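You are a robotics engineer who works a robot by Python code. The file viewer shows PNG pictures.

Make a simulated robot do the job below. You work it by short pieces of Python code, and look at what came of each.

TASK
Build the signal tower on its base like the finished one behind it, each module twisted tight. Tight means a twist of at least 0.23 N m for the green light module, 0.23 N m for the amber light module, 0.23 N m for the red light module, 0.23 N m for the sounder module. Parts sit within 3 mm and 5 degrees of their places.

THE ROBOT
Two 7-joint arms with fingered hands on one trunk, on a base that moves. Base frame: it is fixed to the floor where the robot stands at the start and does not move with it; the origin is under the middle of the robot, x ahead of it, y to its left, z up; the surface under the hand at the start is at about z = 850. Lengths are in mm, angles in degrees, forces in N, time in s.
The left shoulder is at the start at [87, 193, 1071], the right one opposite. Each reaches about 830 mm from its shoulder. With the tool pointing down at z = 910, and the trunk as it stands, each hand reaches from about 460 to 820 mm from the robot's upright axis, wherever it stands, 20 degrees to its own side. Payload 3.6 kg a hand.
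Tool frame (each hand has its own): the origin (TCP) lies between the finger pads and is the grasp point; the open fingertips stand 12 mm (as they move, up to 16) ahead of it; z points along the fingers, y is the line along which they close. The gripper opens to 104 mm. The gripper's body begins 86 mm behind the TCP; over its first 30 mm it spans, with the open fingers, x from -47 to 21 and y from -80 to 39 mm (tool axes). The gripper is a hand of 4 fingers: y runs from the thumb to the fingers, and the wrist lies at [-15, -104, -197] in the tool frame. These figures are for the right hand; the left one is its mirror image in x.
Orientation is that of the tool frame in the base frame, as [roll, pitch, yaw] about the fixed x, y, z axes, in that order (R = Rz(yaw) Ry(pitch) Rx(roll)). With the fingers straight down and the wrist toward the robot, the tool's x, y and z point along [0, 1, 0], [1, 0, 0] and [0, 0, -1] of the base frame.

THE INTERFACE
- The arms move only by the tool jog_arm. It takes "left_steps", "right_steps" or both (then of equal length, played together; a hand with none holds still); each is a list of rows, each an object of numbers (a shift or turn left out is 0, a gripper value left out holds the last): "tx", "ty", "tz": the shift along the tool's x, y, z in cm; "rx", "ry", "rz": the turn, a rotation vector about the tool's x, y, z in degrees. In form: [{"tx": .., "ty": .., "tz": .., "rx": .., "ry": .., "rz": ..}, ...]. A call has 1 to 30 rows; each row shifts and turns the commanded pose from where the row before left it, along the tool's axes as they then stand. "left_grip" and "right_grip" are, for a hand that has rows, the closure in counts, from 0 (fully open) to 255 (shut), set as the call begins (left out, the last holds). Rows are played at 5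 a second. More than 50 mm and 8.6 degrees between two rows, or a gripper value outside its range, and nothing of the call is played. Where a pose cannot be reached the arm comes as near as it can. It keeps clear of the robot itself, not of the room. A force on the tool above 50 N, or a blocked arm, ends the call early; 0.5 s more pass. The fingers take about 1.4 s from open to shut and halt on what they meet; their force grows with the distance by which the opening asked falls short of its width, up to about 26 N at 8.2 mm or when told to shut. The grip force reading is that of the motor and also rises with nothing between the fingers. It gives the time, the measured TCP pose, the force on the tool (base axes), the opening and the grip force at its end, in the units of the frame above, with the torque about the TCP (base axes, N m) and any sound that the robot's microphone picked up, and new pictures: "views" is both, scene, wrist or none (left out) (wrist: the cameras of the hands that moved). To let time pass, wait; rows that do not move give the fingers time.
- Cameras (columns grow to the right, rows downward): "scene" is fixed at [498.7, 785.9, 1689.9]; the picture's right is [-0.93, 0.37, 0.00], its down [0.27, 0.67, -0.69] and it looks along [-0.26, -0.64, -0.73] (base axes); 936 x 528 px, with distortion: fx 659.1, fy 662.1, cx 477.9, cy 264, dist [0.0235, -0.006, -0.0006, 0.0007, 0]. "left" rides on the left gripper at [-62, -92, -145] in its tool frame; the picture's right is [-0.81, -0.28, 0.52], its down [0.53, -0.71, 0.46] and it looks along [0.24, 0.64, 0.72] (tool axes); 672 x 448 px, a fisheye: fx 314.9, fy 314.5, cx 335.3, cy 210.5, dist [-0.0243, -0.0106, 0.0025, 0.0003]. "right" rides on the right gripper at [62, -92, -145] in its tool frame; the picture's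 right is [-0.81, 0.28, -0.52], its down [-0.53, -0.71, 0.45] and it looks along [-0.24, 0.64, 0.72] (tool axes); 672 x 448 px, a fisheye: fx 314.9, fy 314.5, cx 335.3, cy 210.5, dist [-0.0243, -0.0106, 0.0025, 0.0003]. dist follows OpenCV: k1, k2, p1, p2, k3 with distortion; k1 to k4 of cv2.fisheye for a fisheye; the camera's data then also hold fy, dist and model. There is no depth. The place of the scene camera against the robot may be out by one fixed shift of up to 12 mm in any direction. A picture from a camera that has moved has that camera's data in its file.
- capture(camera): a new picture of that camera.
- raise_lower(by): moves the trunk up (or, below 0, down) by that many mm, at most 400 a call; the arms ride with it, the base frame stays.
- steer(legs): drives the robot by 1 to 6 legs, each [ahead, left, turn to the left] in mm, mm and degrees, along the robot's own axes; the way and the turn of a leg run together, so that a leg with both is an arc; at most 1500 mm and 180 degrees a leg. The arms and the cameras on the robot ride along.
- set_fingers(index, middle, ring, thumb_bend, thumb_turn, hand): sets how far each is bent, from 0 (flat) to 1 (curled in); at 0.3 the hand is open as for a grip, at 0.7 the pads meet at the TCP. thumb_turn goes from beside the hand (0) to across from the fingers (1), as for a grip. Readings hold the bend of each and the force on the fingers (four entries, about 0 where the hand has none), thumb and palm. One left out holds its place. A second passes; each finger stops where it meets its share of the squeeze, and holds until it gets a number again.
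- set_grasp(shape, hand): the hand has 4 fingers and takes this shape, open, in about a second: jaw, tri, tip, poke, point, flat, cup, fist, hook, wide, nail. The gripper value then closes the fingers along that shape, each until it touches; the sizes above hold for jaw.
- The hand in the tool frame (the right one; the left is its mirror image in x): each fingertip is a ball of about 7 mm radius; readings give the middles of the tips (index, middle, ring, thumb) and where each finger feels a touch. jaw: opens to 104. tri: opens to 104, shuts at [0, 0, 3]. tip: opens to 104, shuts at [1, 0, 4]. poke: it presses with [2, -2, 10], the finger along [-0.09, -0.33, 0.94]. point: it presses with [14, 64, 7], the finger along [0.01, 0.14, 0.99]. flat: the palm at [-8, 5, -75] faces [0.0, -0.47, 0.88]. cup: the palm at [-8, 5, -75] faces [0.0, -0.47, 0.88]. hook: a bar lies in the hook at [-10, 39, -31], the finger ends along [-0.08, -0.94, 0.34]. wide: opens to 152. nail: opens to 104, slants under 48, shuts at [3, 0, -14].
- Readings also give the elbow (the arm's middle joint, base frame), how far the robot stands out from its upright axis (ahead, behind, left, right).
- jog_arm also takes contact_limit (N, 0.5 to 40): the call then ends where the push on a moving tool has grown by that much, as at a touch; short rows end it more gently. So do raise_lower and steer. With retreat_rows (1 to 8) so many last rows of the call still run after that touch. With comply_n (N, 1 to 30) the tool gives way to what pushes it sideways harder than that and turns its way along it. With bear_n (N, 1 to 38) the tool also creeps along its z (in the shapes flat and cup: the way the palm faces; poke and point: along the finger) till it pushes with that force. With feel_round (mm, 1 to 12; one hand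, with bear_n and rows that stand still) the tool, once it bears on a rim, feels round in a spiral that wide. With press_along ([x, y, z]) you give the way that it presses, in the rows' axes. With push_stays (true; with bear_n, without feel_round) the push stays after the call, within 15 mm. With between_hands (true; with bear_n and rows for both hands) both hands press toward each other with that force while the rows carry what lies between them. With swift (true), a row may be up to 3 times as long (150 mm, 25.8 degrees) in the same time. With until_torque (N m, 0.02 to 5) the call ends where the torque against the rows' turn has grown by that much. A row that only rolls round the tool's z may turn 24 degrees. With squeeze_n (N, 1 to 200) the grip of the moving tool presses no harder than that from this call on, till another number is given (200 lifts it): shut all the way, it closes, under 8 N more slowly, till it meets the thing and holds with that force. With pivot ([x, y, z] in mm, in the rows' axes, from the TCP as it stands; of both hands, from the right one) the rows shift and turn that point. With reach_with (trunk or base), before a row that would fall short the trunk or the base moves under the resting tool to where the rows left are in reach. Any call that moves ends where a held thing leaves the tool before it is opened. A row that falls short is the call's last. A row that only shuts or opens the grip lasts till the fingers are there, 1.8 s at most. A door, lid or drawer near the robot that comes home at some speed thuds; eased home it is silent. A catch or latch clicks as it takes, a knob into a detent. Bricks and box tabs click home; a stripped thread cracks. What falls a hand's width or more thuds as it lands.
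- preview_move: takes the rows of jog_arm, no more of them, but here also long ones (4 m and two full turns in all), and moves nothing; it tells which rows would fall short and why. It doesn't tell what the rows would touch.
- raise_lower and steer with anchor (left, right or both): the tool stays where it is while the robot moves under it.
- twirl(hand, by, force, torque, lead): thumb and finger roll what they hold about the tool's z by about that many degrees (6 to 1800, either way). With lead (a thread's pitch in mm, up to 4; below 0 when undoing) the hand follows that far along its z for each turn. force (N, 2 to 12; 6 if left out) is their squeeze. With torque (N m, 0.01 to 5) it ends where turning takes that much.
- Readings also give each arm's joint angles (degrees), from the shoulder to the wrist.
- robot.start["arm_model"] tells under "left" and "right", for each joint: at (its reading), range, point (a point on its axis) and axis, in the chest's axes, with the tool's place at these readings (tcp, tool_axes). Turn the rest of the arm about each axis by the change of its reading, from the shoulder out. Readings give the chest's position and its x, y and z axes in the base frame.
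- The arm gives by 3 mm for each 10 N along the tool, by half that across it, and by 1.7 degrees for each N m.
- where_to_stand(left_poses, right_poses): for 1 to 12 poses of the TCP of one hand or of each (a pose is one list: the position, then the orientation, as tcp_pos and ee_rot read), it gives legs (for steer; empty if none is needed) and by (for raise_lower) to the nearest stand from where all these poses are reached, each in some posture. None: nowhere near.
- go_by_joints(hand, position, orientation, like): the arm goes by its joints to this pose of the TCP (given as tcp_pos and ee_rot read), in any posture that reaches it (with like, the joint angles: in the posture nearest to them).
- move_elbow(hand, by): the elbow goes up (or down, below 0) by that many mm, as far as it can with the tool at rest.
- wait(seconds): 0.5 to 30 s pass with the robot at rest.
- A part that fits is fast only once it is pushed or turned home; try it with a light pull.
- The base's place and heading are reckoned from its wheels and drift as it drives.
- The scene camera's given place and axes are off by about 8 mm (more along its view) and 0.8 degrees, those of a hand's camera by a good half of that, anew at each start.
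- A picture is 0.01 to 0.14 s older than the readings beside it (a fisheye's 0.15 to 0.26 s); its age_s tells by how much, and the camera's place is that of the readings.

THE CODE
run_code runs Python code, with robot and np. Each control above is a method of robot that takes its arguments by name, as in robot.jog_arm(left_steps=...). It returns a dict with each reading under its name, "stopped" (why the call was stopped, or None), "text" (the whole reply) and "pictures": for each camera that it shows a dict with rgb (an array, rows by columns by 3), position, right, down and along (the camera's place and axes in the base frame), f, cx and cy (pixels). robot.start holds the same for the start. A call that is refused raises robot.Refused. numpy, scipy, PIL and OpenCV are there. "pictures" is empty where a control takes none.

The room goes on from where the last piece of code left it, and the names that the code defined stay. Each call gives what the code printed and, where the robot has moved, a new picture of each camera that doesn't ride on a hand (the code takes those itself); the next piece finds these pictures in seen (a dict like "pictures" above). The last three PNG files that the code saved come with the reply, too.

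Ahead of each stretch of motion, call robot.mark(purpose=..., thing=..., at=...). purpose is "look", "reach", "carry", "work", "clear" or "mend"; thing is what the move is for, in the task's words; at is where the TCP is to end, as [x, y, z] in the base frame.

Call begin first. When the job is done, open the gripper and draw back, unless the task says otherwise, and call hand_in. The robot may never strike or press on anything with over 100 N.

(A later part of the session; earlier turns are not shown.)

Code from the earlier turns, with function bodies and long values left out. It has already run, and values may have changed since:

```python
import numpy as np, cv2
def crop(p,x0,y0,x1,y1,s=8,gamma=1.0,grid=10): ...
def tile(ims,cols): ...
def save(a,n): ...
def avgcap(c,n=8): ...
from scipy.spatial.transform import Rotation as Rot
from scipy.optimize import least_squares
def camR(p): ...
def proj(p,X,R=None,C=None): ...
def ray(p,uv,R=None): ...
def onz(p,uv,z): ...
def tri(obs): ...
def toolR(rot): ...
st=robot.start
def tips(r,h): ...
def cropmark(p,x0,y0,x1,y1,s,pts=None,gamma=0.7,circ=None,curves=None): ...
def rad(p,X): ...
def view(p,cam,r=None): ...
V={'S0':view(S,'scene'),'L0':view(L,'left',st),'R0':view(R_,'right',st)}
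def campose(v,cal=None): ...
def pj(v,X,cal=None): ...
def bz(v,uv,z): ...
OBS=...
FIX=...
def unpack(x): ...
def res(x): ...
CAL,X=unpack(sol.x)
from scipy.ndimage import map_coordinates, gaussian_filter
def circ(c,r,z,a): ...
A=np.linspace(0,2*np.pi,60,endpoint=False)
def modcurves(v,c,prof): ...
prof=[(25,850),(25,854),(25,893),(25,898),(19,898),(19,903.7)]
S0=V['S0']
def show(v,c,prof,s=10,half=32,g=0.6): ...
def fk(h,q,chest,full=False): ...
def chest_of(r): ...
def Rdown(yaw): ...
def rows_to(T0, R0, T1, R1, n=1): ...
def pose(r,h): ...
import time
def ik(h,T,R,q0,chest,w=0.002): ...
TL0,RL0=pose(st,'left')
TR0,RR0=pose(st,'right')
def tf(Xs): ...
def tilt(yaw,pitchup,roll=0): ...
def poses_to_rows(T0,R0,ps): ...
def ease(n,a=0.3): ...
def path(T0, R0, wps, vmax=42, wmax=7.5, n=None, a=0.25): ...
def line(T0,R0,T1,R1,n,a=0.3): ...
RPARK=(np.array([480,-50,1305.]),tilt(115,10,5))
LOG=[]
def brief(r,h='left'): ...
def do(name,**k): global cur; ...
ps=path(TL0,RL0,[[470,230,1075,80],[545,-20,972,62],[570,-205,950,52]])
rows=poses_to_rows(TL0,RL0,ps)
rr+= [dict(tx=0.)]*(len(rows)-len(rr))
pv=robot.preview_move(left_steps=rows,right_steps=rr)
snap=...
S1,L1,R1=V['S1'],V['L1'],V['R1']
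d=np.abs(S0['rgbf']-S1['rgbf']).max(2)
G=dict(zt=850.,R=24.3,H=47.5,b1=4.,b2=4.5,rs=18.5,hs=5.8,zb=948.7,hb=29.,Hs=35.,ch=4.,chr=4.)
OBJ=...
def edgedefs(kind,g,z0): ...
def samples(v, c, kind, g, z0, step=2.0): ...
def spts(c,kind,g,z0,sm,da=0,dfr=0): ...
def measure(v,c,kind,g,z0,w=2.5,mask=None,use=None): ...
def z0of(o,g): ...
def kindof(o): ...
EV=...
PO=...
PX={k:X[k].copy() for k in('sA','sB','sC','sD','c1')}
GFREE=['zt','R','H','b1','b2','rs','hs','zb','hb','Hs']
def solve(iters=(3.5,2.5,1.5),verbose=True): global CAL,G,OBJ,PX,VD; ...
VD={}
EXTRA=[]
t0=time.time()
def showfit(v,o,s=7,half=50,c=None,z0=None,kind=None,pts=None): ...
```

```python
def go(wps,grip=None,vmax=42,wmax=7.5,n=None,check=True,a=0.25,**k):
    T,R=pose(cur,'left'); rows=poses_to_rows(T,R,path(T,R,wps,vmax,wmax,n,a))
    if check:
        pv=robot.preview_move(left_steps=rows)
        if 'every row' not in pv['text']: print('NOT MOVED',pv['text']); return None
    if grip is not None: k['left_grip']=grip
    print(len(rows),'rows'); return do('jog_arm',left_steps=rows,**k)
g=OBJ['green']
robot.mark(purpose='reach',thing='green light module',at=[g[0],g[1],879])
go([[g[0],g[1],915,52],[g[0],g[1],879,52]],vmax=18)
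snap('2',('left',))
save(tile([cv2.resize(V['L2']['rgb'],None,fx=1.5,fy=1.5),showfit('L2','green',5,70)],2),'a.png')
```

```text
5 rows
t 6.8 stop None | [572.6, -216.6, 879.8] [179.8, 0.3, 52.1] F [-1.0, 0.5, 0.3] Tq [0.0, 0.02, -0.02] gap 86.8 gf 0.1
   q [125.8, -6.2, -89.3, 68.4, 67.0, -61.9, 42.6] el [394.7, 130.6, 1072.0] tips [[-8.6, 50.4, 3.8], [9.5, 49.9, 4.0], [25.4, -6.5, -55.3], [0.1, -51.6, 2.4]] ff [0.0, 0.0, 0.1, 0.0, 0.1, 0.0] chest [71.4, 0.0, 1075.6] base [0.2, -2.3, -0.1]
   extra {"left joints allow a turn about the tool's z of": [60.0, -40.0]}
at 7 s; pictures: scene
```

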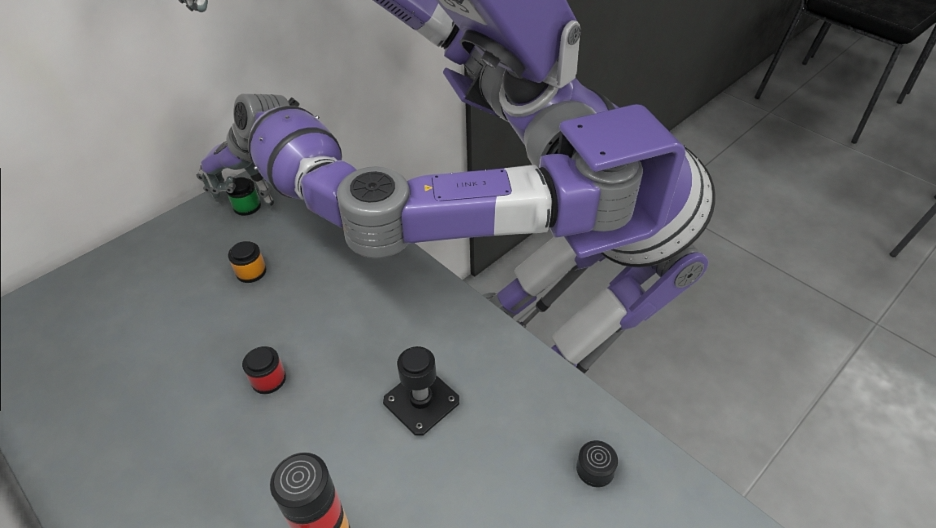

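View /workdir/runs/start0/a.png

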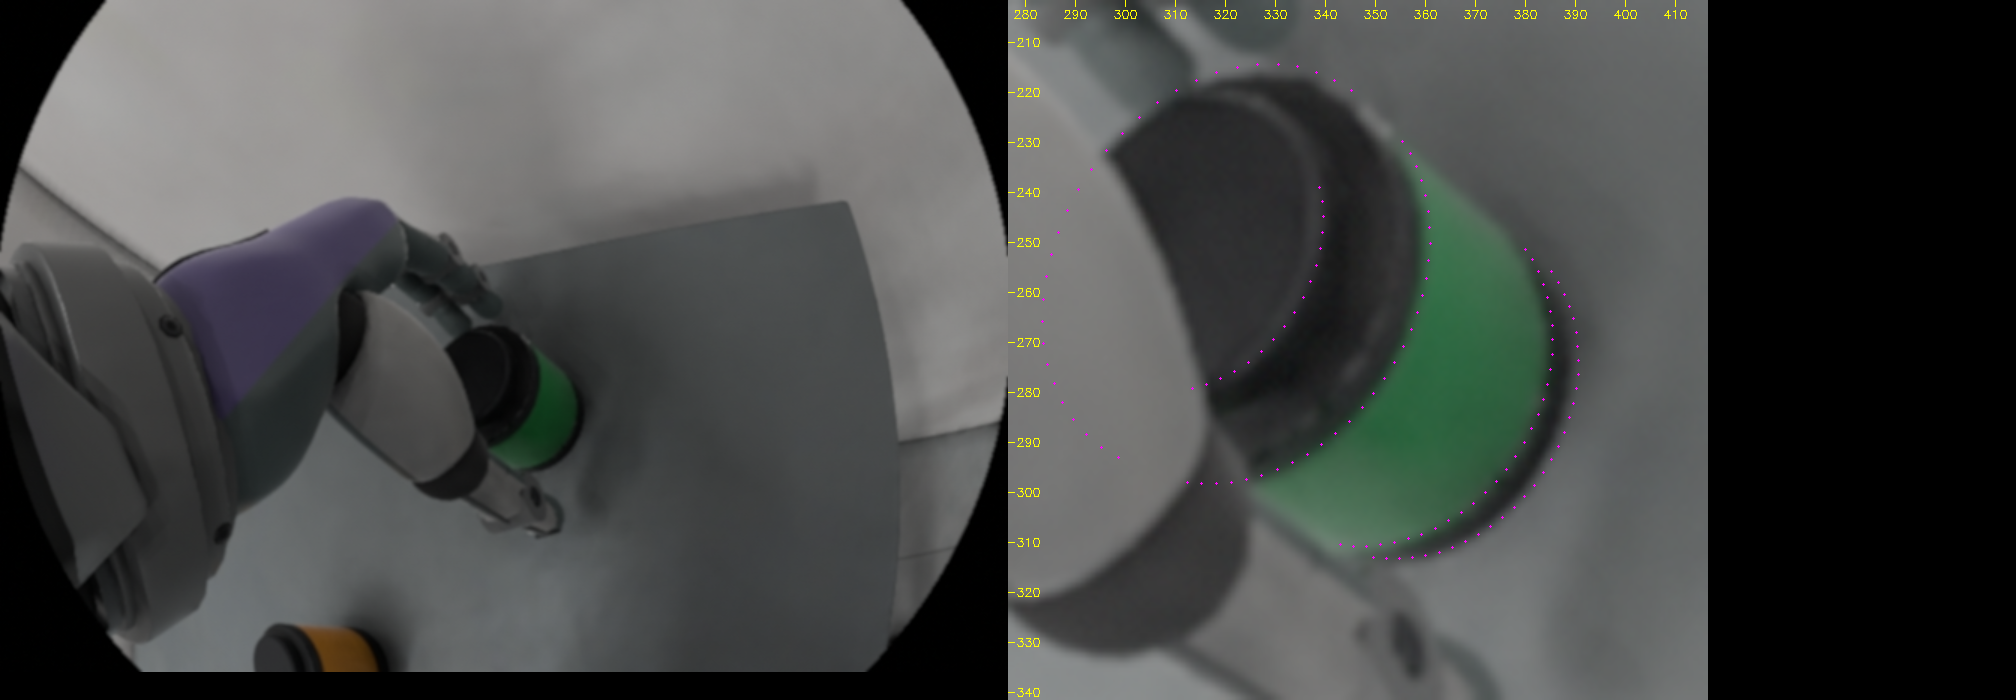

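```python
do('jog_arm',left_steps=[dict(tx=0.)],left_grip=255,squeeze_n=22)
print(cur['text'])
snap('3',('left',))
save(tile([showfit('L2','green',6,70),showfit('L3','green',6,70)],2),'a.png')
```

```text
t 8.9 stop None | [572.4, -217.8, 881.2] [179.8, 0.3, 52.1] F [0.0, 0.0, -0.5] Tq [0.0, -0.04, 0.0] gap 42.4 gf 22.3
   q [125.9, -6.2, -89.2, 68.3, 67.0, -62.0, 42.6] el [394.7, 130.6, 1072.0] tips [[-9.1, 25.2, 4.1], [8.5, 25.9, 4.1], [25.6, -7.0, -56.2], [-0.2, -32.8, 3.1]] ff [3.4, 3.0, 0.0, 0.0, 6.5, 0.0] chest [71.3, 0.0, 1075.6] base [0.2, -2.3, -0.1]
   extra {'left_mean force': [0.0, -0.13, 0.18], 'left_touch': [[-7.3, 21.3, 3.9], [7.6, 20.8, 3.6], None, [-0.1, -28.0, 2.7]], 'right_mean force': [-0.11, 0.06, 0.04], "left joints allow a turn about the tool's z of": [60.0, -40.0]}
t: 8.9
left_tcp_pos: [572.4, -217.8, 881.2]
left_ee_rot: [179.8, 0.3, 52.1]
left_contact_force: [0.0, 0.0, -0.5]
left_mean force: [0.0, -0.13, 0.18]
left_torque: [0.0, -0.04, 0.0]
left_finger_gap: 42.4
left_grasp_force: 22.3
left_shape: tri
left_bend: [0.56, 0.55, 0.95, 0.52, 1.0]
left_finger forces: [3.4, 3.0, 0.0, 0.0, 6.5, 0.0]
left_fingertips: [[-9.1, 25.2, 4.1], [8.5, 25.9, 4.1], [25.6, -7.0, -56.2], [-0.2, -32.8, 3.1]]
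left_touch: [[-7.3, 21.3, 3.9], [7.6, 20.8, 3.6], -, [-0.1, -28.0, 2.7]]
left_joint angles: [125.9, -6.2, -89.2, 68.3, 67.0, -62.0, 42.6]
left_elbow: [394.7, 130.6, 1072.0]
right_tcp_pos: [480.5, -47.6, 1304.5]
right_ee_rot: [169.9, -5.1, 115.4]
right_contact_force: [1.1, -0.4, -0.5]
right_mean force: [-0.11, 0.06, 0.04]
right_torque: [0.0, 0.01, 0.03]
right_finger_gap: 103.8
right_grasp_force: 0.0
right_shape: jaw
right_bend: [0.3, 0.3, 0.3, 0.3, 0.97]
right_finger forces: [0.0, 0.1, 0.1, 0.0, 0.0, 0.1]
right_fingertips: [[6.1, 58.2, 3.2], [-10.3, 58.7, 4.1], [-28.0, 59.0, -0.3], [-0.9, -58.9, 1.0]]
right_joint angles: [160.3, 25.1, -55.7, 77.7, -89.7, 102.0, -142.5]
right_elbow: [313.8, -303.9, 1247.3]
left joints allow a turn about the tool's z of: [60.0, -40.0]
trunk travel left (down, up): [-294.0, 243.0]
robot x, y, heading: [0.2, -2.3, -0.1]
stands out: [632.0, 285.0, 260.0, 382.0]
chest position: [71.3, 0.0, 1075.6]
chest axes: [[0.8235, 0.0, -0.5674], [0.0, 1.0, 0.0], [0.5674, 0.0, 0.8235]]
at 9 s; pictures: scene, a.png
```

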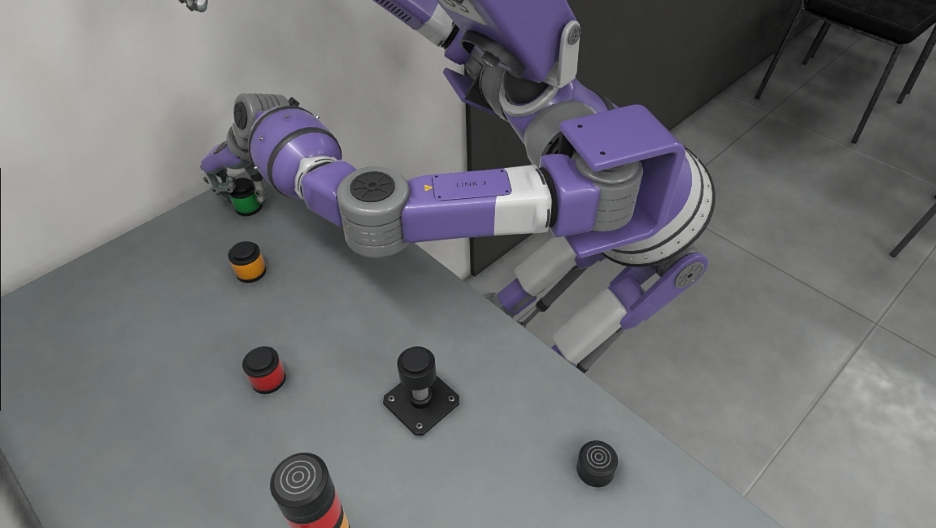

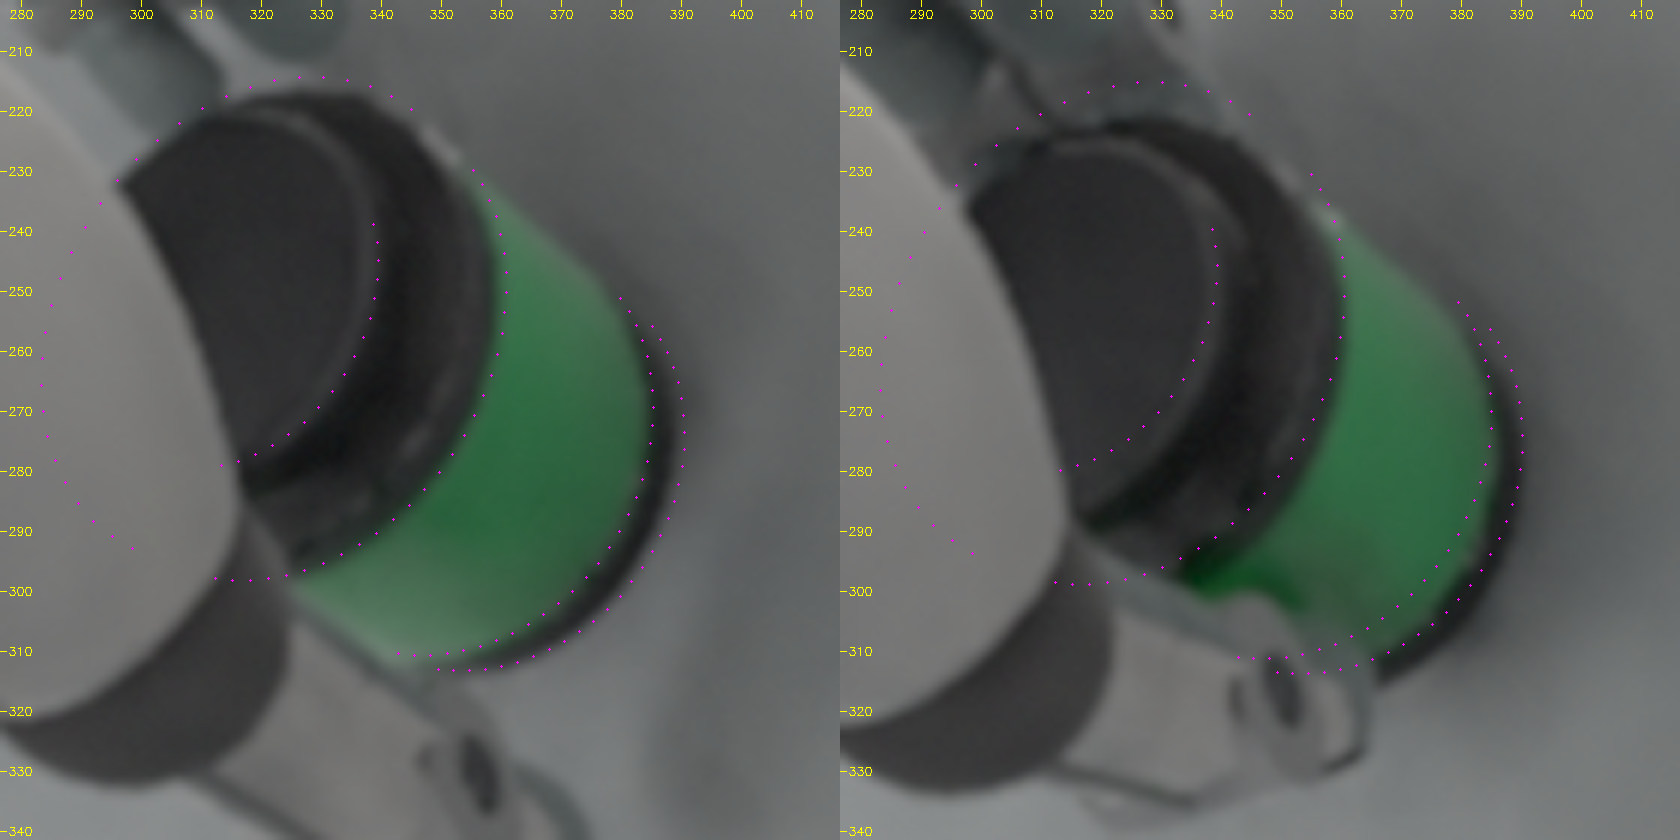

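```python
def tcp_for(c,off,yaw): 
    return np.array(c[:2])-(Rdown(yaw)@np.r_[off[:2],0])[:2]
off=np.array([0,-3.2]); b=tcp_for(OBJ['base'],off,115)
robot.mark(purpose='carry',thing='green light module',at=[b[0],b[1],1000])
go([[571,-215,925,52],[545,-120,975,62],[450,150,1012,95],[b[0],b[1],1002,115]],squeeze_n=200,grip=255)
snap('4')
for c in 'LR': save(cv2.resize(V[c+'4']['rgb'],None,fx=2,fy=2,interpolation=cv2.INTER_CUBIC),c+'.png')
```

```text
18 rows
t 12.9 stop None | [405.2, 294.9, 1001.9] [-179.8, -0.4, 114.8] F [0.7, 0.3, -0.7] Tq [-0.01, 0.0, 0.03] gap 36.5 gf 25.3
   q [141.2, 80.5, -76.8, 139.7, 77.8, -102.5, 78.0] el [157.6, 497.1, 1104.3] tips [[-9.4, 24.9, 2.6], [9.7, 25.1, 3.8], [25.5, -4.1, -65.7], [-0.3, -31.7, 3.0]] ff [12.8, 11.8, 0.0, 0.0, 24.5, 0.1] chest [69.4, -1.1, 1086.0] base [0.2, -2.3, -0.1]
   extra {'left_touch': [[-7.3, 22.3, 4.4], [8.0, 22.2, 4.7], None, [0.1, -26.5, 3.2]], "left joints allow a turn about the tool's z of": [200.0, -40.0]}
at 13 s; pictures: scene, L.png, R.png
```

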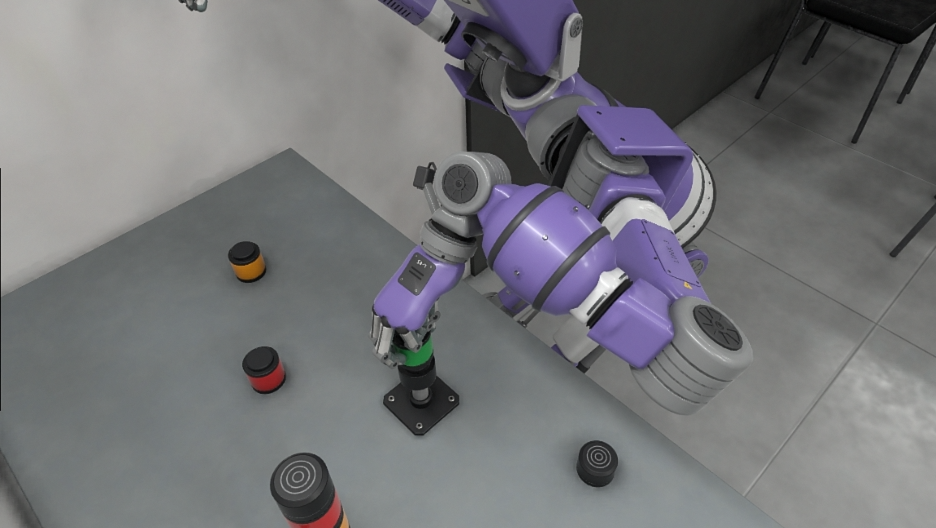

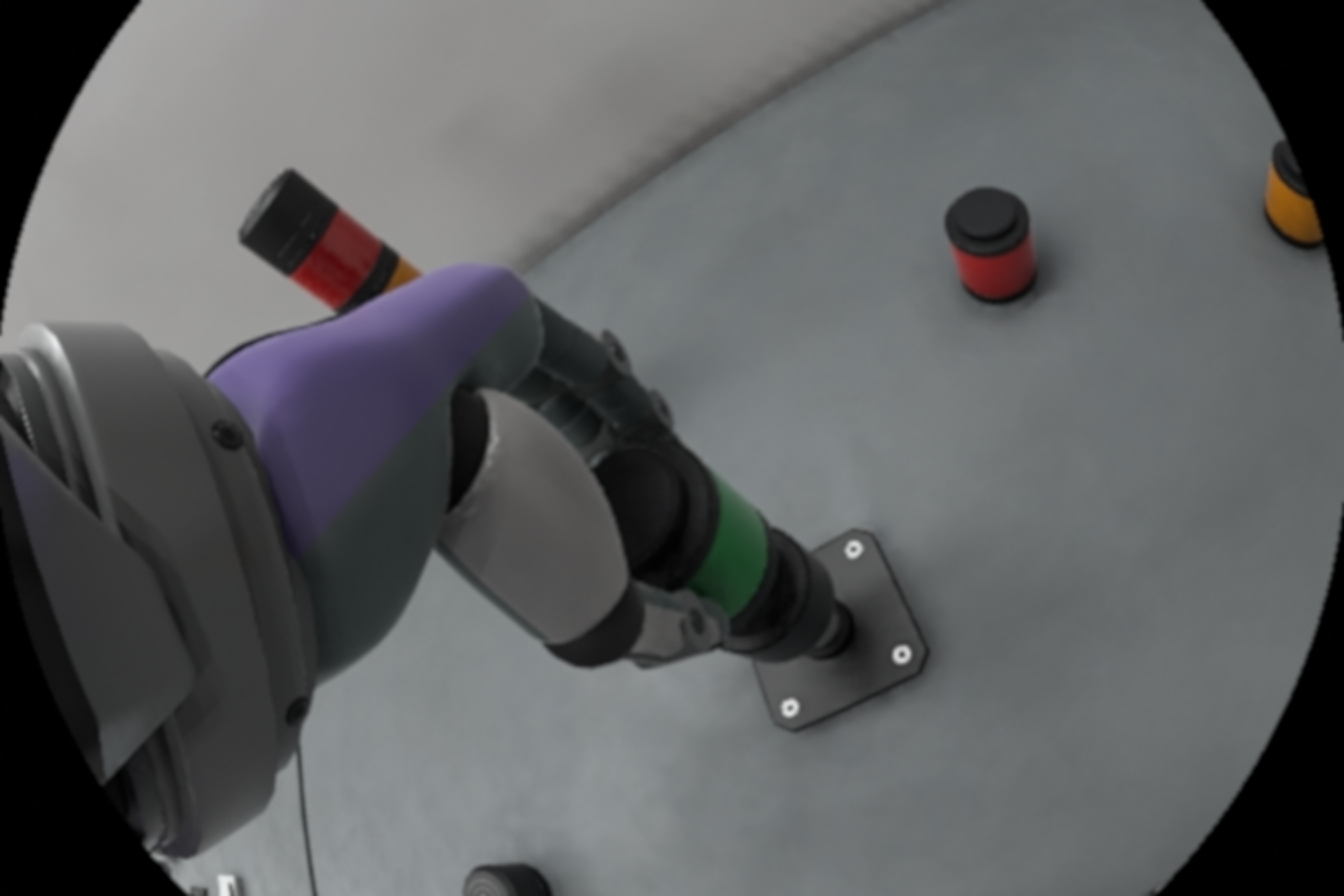

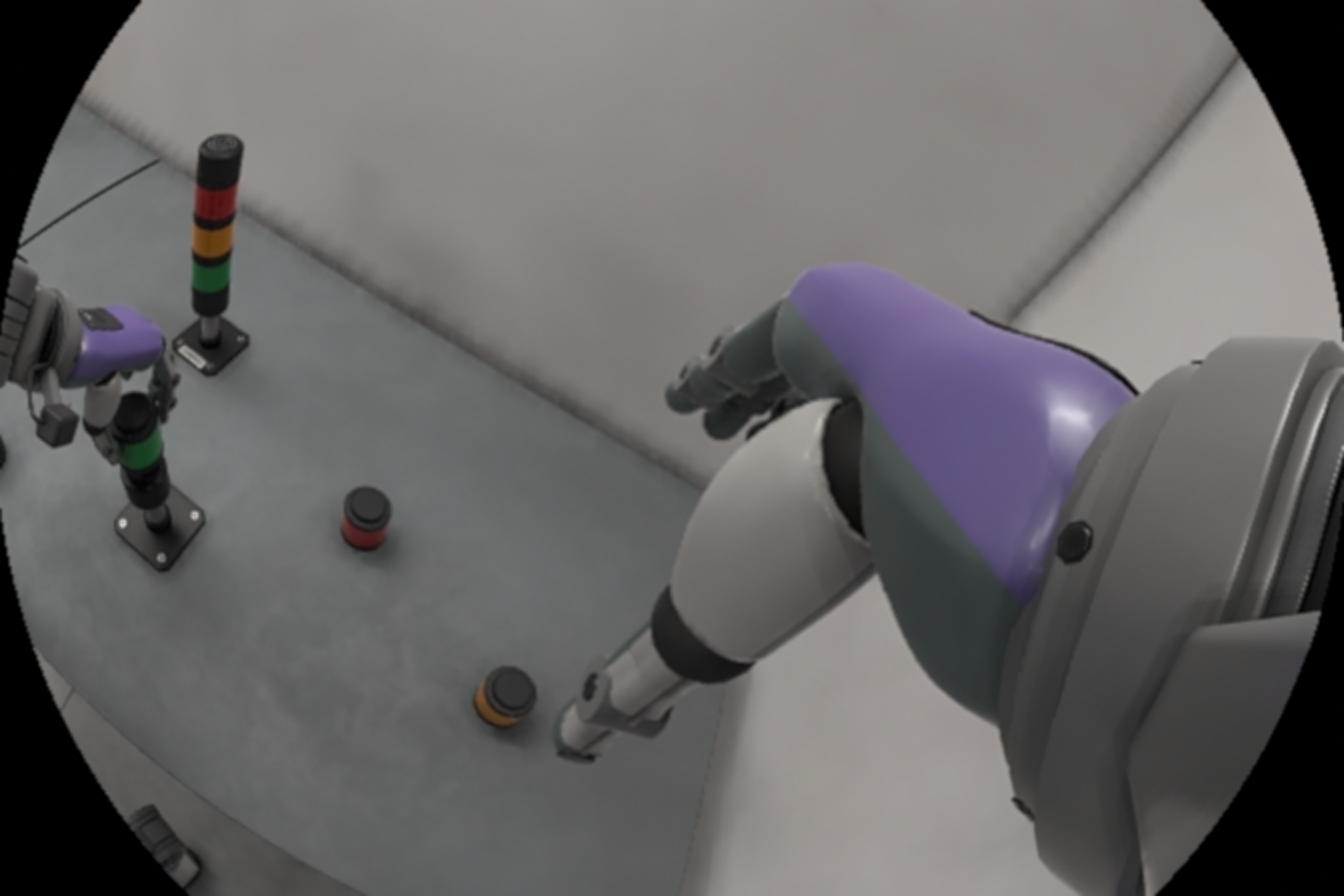

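```python
def cvw(v): return {V[v]['cam']:CAL[V[v]['cam']]+VD.get(v,0)}
def blob(v,u,r=5):
    img=V[v]['rgbf'].mean(2); u=np.array(u,float)
    for it in range(6):
        x0,y0=np.round(u).astype(int); yy,xx=np.mgrid[y0-r-2:y0+r+3,x0-r-2:x0+r+3]; a=img[yy,xx]
        d=np.hypot(xx-u[0],yy-u[1]); bg=np.median(a[(d>r)&(d<r+1.5)]); w=np.clip((a-bg)/(a[d<=r].max()-bg),0.15,0.6)-0.15; w*=d<=r+.5
        u=np.array([(w*xx).sum(),(w*yy).sum()])/w.sum()
    return u
for v,ks,r in (('L4',('sA','sC','sD'),6),('R4',('sA','sC','sD'),3)):
    for k in ks:
        u0=pj(V[v],PX[k])[0]; u=blob(v,u0,r); print(v,k,u0,u); PO.append((v,k,tuple(u),.4))
EV+=[('L4','red',None,None),('R4','red',None,[0,2,3]),('R4','amber',None,[0,2,3]),('L4','amber',lambda u:u[:,0]<657,[0,1,2]),
     ('L2','green',lambda u:(u[:,0]>330)&(u[:,1]<305),[0,1,2,3]),('L4','base',lambda u:(u[:,0]>372)&((u[:,1]<285)|(u[:,1]>326)),[0,3])]
G['hs']=5.5; G['rs']=18.; GFREE=['zt','R','H','b1','b2','rs','zb','hb','Hs']
M=solve((3,1.5))
save(tile([crop(V['L4'],285,205,445,345,7,.45),crop(V['S4'],385,320,450,400,11,.5)],2)[:,:1900],'a.png')
save(tile([showfit('L4','base',7,60),crop(V['R4'],45,190,105,265,11,.5)],2),'b.png')
```

```text
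L4 sA [427.09 271.46] [426.43 274.21]
L4 sC [395.45 350.86] [394.52 353.45]
L4 sD [451.14 323.91] [450.47 326.82]
R4 sA [ 96.98 257.09] [ 96.91 257.23]
R4 sC [ 61.03 260.85] [ 60.94 261.09]
R4 sD [ 80.31 278.19] [ 80.08 278.45]
cost 100.9960034197571
{'scene': array([ 0.33, 11.25, 13.15, -0.88, -0.62, -0.05]), 'left': array([ 0.36,  2.27, -8.07, -0.33,  0.15, -0.01]), 'right': array([ 5.44, -0.07, -2.24, -0.09, -0.08, -0.36])}
{'zt': (np.float64(849.27), np.float64(1.02)), 'R': (np.float64(24.66), np.float64(0.09)), 'H': (np.float64(47.37), np.float64(0.36)), 'b1': (np.float64(8.39), np.float64(0.23)), 'b2': (np.float64(4.68), np.float64(0.33)), 'rs': (np.float64(17.55), np.float64(0.19)), 'zb': (np.float64(947.29), np.float64(0.99)), 'hb': (np.float64(29.13), np.float64(0.8)), 'Hs': (np.float64(34.91), np.float64(0.89))}
green [ 572.9  -216.47] [0.77 0.69]
amber0 [ 578.16 -109.76] [0.77 0.7 ]
red [596.53 175.42] [0.83 0.72]
base [399.76 292.83] [0.71 0.68]
amber [589.59 -49.02] [0.76 0.68]
snd [217.48 473.35] [1.21 1.13]
[('S0', 'green', 68, 0.32), ('S0', 'amber0', 73, 0.23), ('S0', 'red', 92, 0.26), ('S0', 'base', 56, 0.35), ('S0', 'snd', 52, 0.2), ('S1', 'amber', 81, 0.24), ('L0', 'green', 34, 0.5), ('L0', 'amber0', 38, 0.68), ('L0', 'red', 58, 0.56), ('R0', 'red', 60, 0.42), ('R0', 'amber0', 55, 0.48), ('L1', 'green', 124, 0.29), ('L1', 'amber', 103, 0.33), ('R1', 'red', 30, 0.55), ('L4', 'red', 104, 0.3), ('R4', 'red', 40, 0.25), ('R4', 'amber', 37, 0.42), ('L4', 'amber', 52, 0.46), ('L2', 'green', 59, 0.3), ('L4', 'base', 16, 0.41)]
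{'L0': array([-0.05,  0.35, -0.05, -0.05, -0.  ,  0.06]), 'L1': array([-0.16,  0.35,  0.06, -0.06, -0.01, -0.01]), 'R0': array([-0.03,  0.08, -0.1 , -0.05, -0.01,  0.01]), 'R1': array([ 0.02,  0.08, -0.03, -0.03,  0.  , -0.01]), 'L2': array([ 0.24, -0.33, -0.09,  0.04,  0.05, -0.01]), 'L4': array([ 0.16, -0.5 ,  0.01,  0.09, -0.02, -0.04]), 'R4': array([ 0.02, -0.11,  0.05,  0.07,  0.01,  0.  ])}
at 13 s; pictures: a.png, b.png
```

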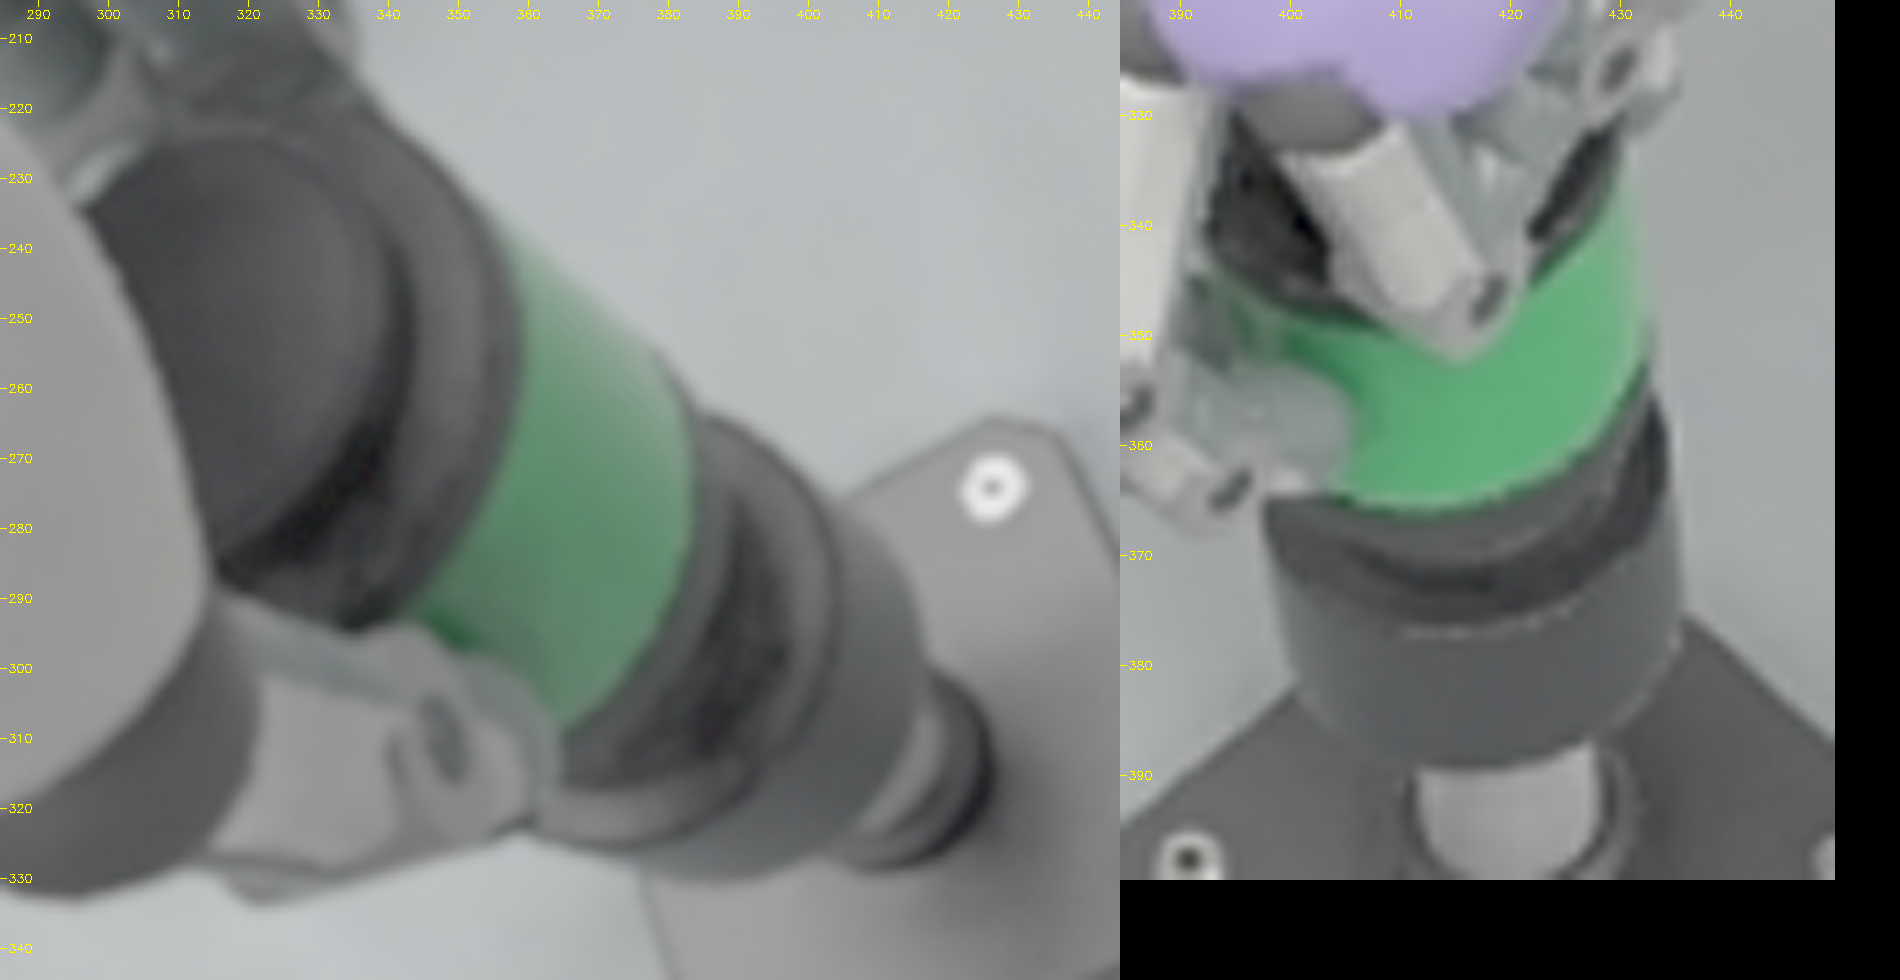

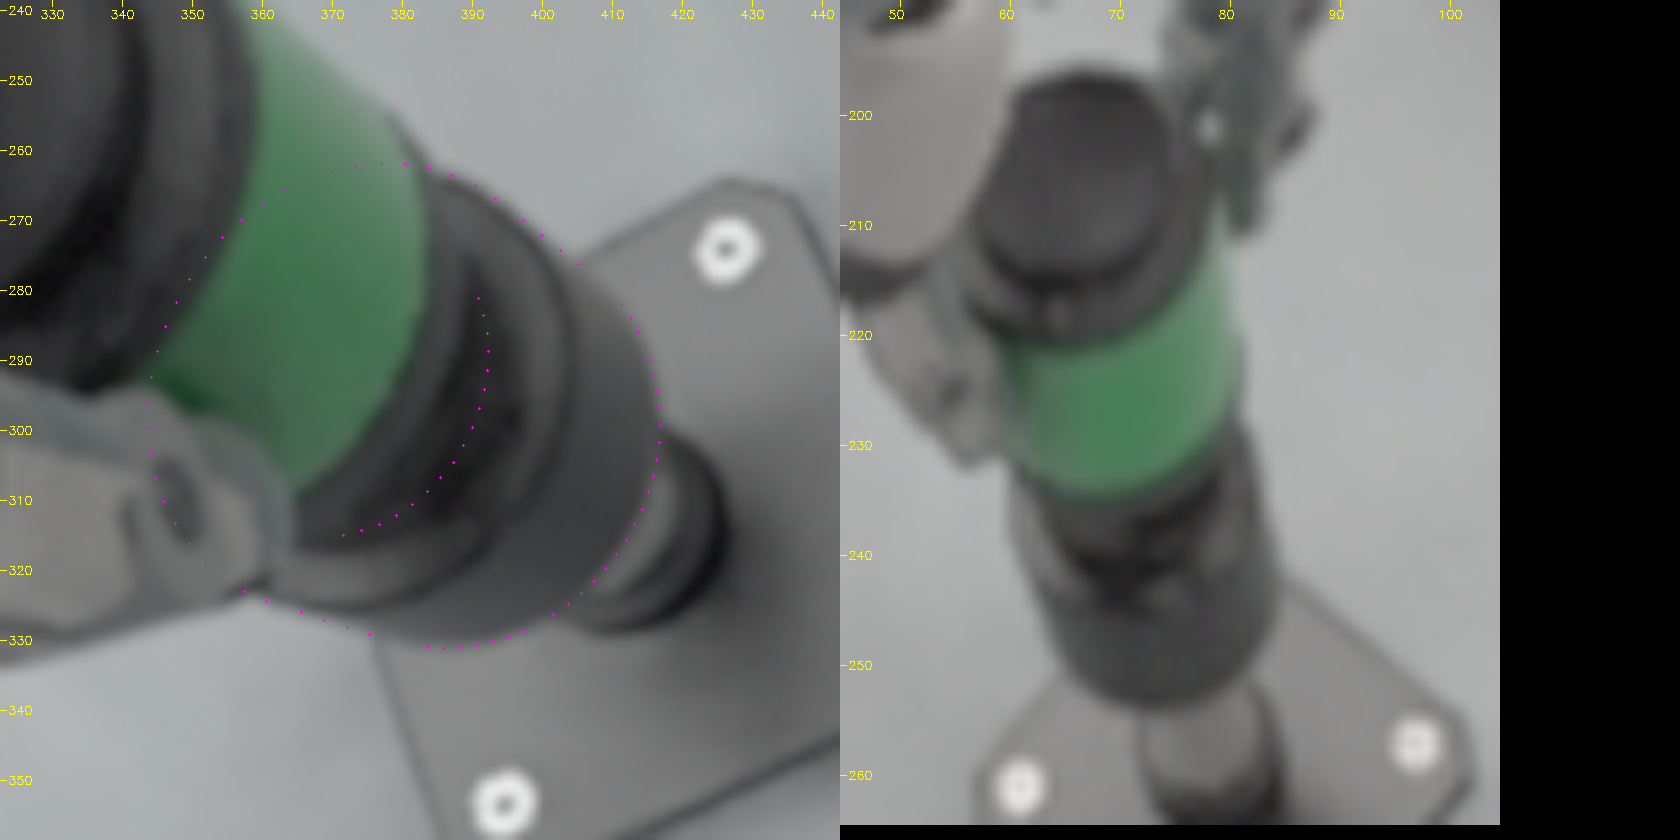

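```python
def frame(p5): return np.array(p5[:3]),Rot.from_rotvec(np.radians([p5[3],p5[4],0])).as_matrix()
def lpts(p5,r,a,h):
    o,Rm=frame(p5); return o+np.c_[r*np.cos(a),r*np.sin(a),h+0*a]@Rm.T
def colorful(px,col):
    r,g,b=px[...,0],px[...,1],px[...,2]; m=px.max(-1)+1e-6
    if col=='green': return (g-np.maximum(r,b))/m>0.22
    if col=='red': return (r-np.maximum(g,b))/m>0.35
    if col=='amber': return ((r-b)/m>0.4)&((g-b)/m>0.2)
def lens_meas(v,p5,col,w):
    vv=V[v]; cv=cvw(v); C=campose(vv,cv)[1]; o,Rm=frame(p5); Cl=Rm.T@(C-o); ph=np.arctan2(Cl[1],Cl[0]); R=G['R']; al=np.arccos(R/np.hypot(*Cl[:2]))
    img=vv.get('sm')
    if img is None: img=vv['sm']=gaussian_filter(vv['rgbf'],(0.5,0.5,0))
    samp=lambda Q:np.stack([map_coordinates(img[...,ch],[Q[...,1],Q[...,0]],order=3,mode='nearest',prefilter=False) for ch in range(3)],-1)
    out=[]
    for h,sg in((G['b1'],1),(G['H']-G['b2'],-1)):
        a=ph+np.linspace(-1,1,40)*(al-.15); u=pj(vv,lpts(p5,R,a,h),cv); t=pj(vv,lpts(p5,R,a+.01,h),cv)-u; t/=np.linalg.norm(t,axis=1)[:,None]
        n=np.c_[t[:,1],-t[:,0]]; n*=np.sign(((pj(vv,lpts(p5,R,a,h+sg),cv)-u)*n).sum(1))[:,None]  # into the lens
        s=np.arange(-w-.5,w+.51,.125); val=samp(u[:,None]+n[:,None]*s[None,:,None]).max(-1); gr=val[:,8:]-val[:,:-8]; ss=s[4:-4]; i=gr.argmax(1)
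        e=u+n*ss[i][:,None]; inn=samp(e+2*n); outp=samp(e-1.6*n)
        ok=(i>0)&(i<len(ss)-1)&(gr.max(1)>6)&colorful(inn,col)&(outp.max(-1)<0.8*inn.max(-1))&(outp.max(-1)<75)
        out+=[(a[k],h,*e[k],*n[k]) for k in np.where(ok)[0]]
    # silhouette beside the dark bands
    for sg in(-1,1):
        hh=np.r_[np.linspace(1.5,G['b1']-1.5,3),np.linspace(G['H']-G['b2']+1,G['H']-1,2)]; a=np.full(len(hh),ph+sg*al)
        u=pj(vv,lpts(p5,R,a,hh),cv); t=pj(vv,lpts(p5,R,a,hh+1),cv)-u; t/=np.linalg.norm(t,axis=1)[:,None]
        n=np.c_[t[:,1],-t[:,0]]; n*=np.sign(((pj(vv,lpts(p5,R+1,a,hh),cv)-u)*n).sum(1))[:,None]
        s=np.arange(-w-.5,w+.51,.125); val=samp(u[:,None]+n[:,None]*s[None,:,None]).max(-1); gr=val[:,8:]-val[:,:-8]; ss=s[4:-4]; i=gr.argmax(1); e=u+n*ss[i][:,None]
        o1,o2=samp(e+2.5*n).max(-1),samp(e+5*n).max(-1)
        ok=(i>0)&(i<len(ss)-1)&(gr.max(1)>12)&(o1>85)&(np.abs(o1-o2)<8)
        out+=[(a[k],hh[k],*e[k],*n[k]) for k in np.where(ok)[0]]
    return np.array(out).reshape(-1,6)
def fit_light(vs,p5,col,ws=(4,2.5,1.5),prior=(10,10,10,5,5),show=True):
    p0=np.array(p5,float); p=p0.copy()
    for w in ws:
        Ms={v:lens_meas(v,p,col,w) for v in vs}
        def f(p):
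            r=[(p-p0)/prior]
            for v,m in Ms.items():
                if len(m):
                    e=((pj(V[v],lpts(p,G['R'],m[:,0],m[:,1]),cvw(v))-m[:,2:4])*m[:,4:6]).sum(1)/.4; r.append(np.sign(e)*np.sqrt(2*(np.sqrt(1+e*e)-1))*.7)
            return np.concatenate(r)
        s=least_squares(f,p); p=s.x
    sd=np.sqrt(np.diag(np.linalg.inv(s.jac.T@s.jac)))
    print('bottom',p[:3],'tilt about x,y',p[3:],'sd',sd,{v:len(m) for v,m in Ms.items()},'rms',np.sqrt(np.mean(s.fun**2)).round(2))
    if show:
        ims=[]
        for v,m in Ms.items():
            cur_=[pj(V[v],lpts(p,G['R'],A,h),cvw(v)) for h in(0,G['b1'],G['H']-G['b2'],G['H'])]; u=np.vstack(cur_); c=u.mean(0).astype(int); hf=int(np.ptp(u,axis=0).max()/2+12)
            ims.append(cropmark(V[v],max(c[0]-hf,0),max(c[1]-hf,0),c[0]+hf,c[1]+hf,max(1,620//(2*hf)),pts=m[:,2:4],gamma=.55,curves=cur_))
        save(tile(ims,3),'f.png')
    return p
T,R=pose(cur,'left'); p5=np.r_[T+R@[0,-2.5,31.5],0,0]
pg=fit_light(['L4','S4','R4'],p5,'green')
o,Rm=frame(pg); print('in tool: bottom',R.T@(o-T),'axis',R.T@-Rm[:,2],'deg',np.degrees((R.T@-Rm[:,2])[:2]),'vs base',o[:2]-OBJ['base'],o[2]-G['zb'])
for vs in(['L4'],['S4','R4'],['L4','S4']): fit_light(vs,pg,'green',show=False)
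```

```text
bottom [402.1  295.98 970.58] tilt about x,y [1.4  0.58] sd [0.27 0.15 0.14 0.2  0.38] {'L4': 42, 'S4': 48, 'R4': 44} rms 0.46
in tool: bottom [ 2.06 -2.25 31.35] axis [0.02 0.   1.  ] deg [1.12 0.26] vs base [2.35 3.15] 23.285683993301177
bottom [401.58 295.43 972.46] tilt about x,y [1.92 0.61] sd [0.74 1.04 2.7  0.46 0.63] {'L4': 43} rms 0.28
bottom [401.66 295.27 970.16] tilt about x,y [0.71 0.55] sd [0.43 0.3  0.18 0.4  0.58] {'S4': 48, 'R4': 46} rms 0.36
bottom [402.14 295.98 970.65] tilt about x,y [1.38 0.5 ] sd [0.29 0.15 0.14 0.21 0.41] {'L4': 42, 'S4': 48} rms 0.43
at 13 s; pictures: f.png
```

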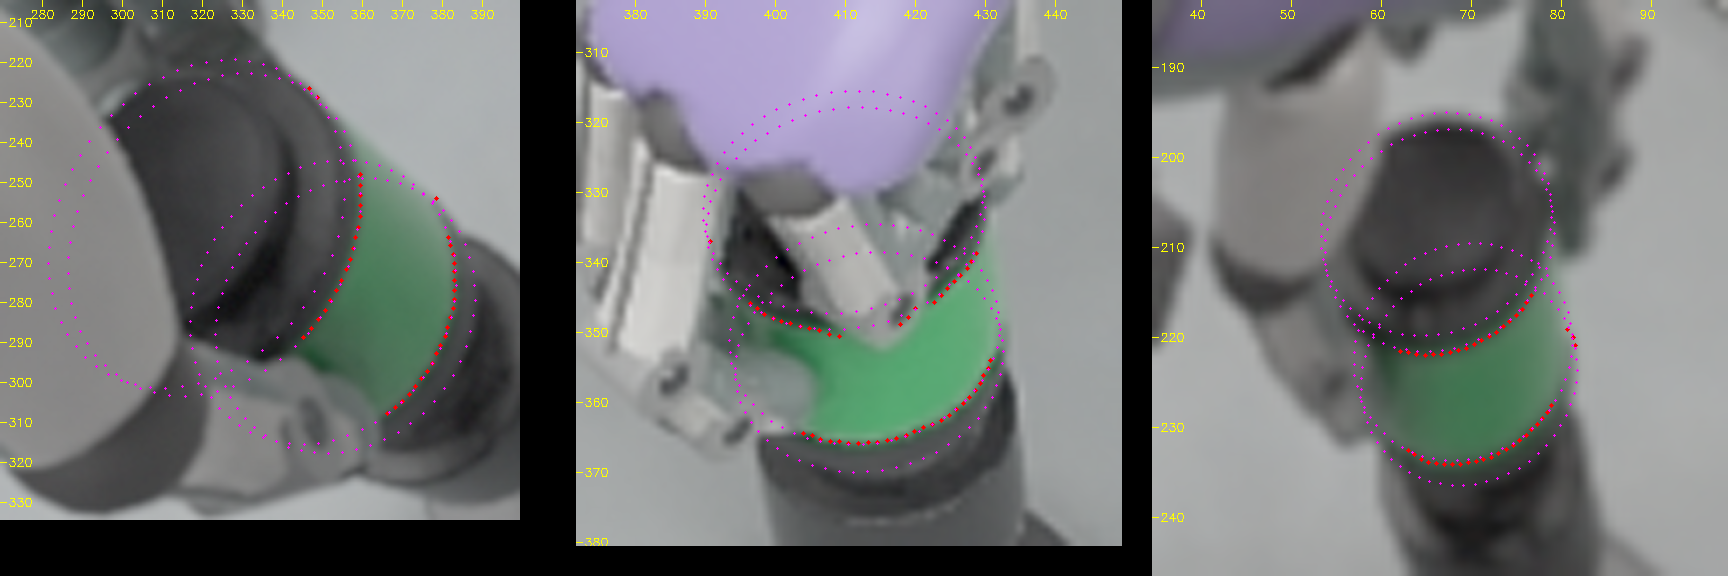

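```python
def move_part(p5,target,tiltfix=1.0,n=4,a=0.3,**k):
    # move the held part (bottom centre p5[:3], tilt p5[3:]) to target, upright
    T,R=pose(cur,'left'); o=np.array(p5[:3]); rv=-tiltfix*np.radians([p5[3],p5[4],0]); ps=[]
    for e in ease(n,a):
        el=min(1,e*1.5); D=Rot.from_rotvec(rv*el).as_matrix(); d=(np.array(target)-o)*[el,el,e]
        ps.append((o+d+D@(T-o),D@R))
    return poses_to_rows(T,R,ps)
pg_=np.array([402.0,295.7,970.6,1.1,0.5])
do('jog_arm',left_steps=move_part(pg_,[*OBJ['base'],956.5]))
snap('5')
def refit_view(v,ks=('sA','sC','sD'),r=6):
    # small pose correction of a hand-camera view from the base screws
    us=[blob(v,pj(V[v],PX[k])[0],r) for k in ks]; cam=V[v]['cam']
    f=lambda d:np.r_[((pj(V[v],np.array([PX[k] for k in ks]),{cam:CAL[cam]+d})-us)/.25).ravel(),d/[.6,.6,.6,.1,.1,.1]]
    s=least_squares(f,np.zeros(6)); VD[v]=s.x; print(v,'corr',s.x,'res',s.fun[:2*len(ks)]*.25)
refit_view('L5'); refit_view('R5',r=3)
pg=fit_light(['L5','S5','R5'],[*OBJ['base'],956.5,0,0],'green')
print('vs base',pg[:2]-OBJ['base'],pg[2]-G['zb'])
for vs in(['L5'],['S5','R5']): fit_light(vs,pg,'green',show=False)
save(tile([crop(V['L5'],300,215,430,335,7,.45),crop(V['S5'],385,330,450,400,12,.5)],2),'a.png')
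```

```text
t 14.0 stop None | [403.4, 292.6, 988.0] [-180.0, 0.9, 114.6] F [-0.5, -0.2, -0.6] Tq [-0.02, -0.01, 0.06] gap 36.5 gf 25.9
   q [139.3, 82.3, -77.4, 141.6, 76.1, -99.8, 79.3] el [153.1, 496.5, 1097.3] tips [[-9.4, 24.9, 2.6], [9.7, 25.1, 3.8], [25.5, -4.1, -65.7], [-0.3, -31.7, 3.0]] ff [12.9, 11.7, 0.1, 0.1, 24.5, 0.0] chest [69.4, -1.2, 1086.0] base [0.2, -2.3, -0.1]
   extra {'left_touch': [[-8.5, 22.2, 3.6], [7.9, 22.1, 3.7], None, [0.0, -25.9, 3.6]], "left joints allow a turn about the tool's z of": [230.0, -60.0]}
L5 corr [-0.34 -0.02 -0.09  0.   -0.04  0.  ] res [-0.01 -0.19  0.06  0.14 -0.1   0.05]
R5 corr [-0.05 -0.12  0.02  0.03 -0.01  0.03] res [-0.11  0.04  0.02 -0.04  0.08 -0.04]
bottom [400.3 294.3 958.9] tilt about x,y [0.63 0.3 ] sd [0.28 0.15 0.14 0.2  0.39] {'L5': 41, 'S5': 45, 'R5': 48} rms 0.38
vs base [0.54 1.46] 11.602782775531068
bottom [400.11 294.41 959.14] tilt about x,y [0.92 0.49] sd [0.76 1.04 2.78 0.45 0.7 ] {'L5': 41} rms 0.17
bottom [400.03 293.5  958.64] tilt about x,y [-0.29  0.45] sd [0.43 0.3  0.18 0.41 0.59] {'S5': 44, 'R5': 49} rms 0.3
at 14 s; pictures: scene, f.png, a.png
```

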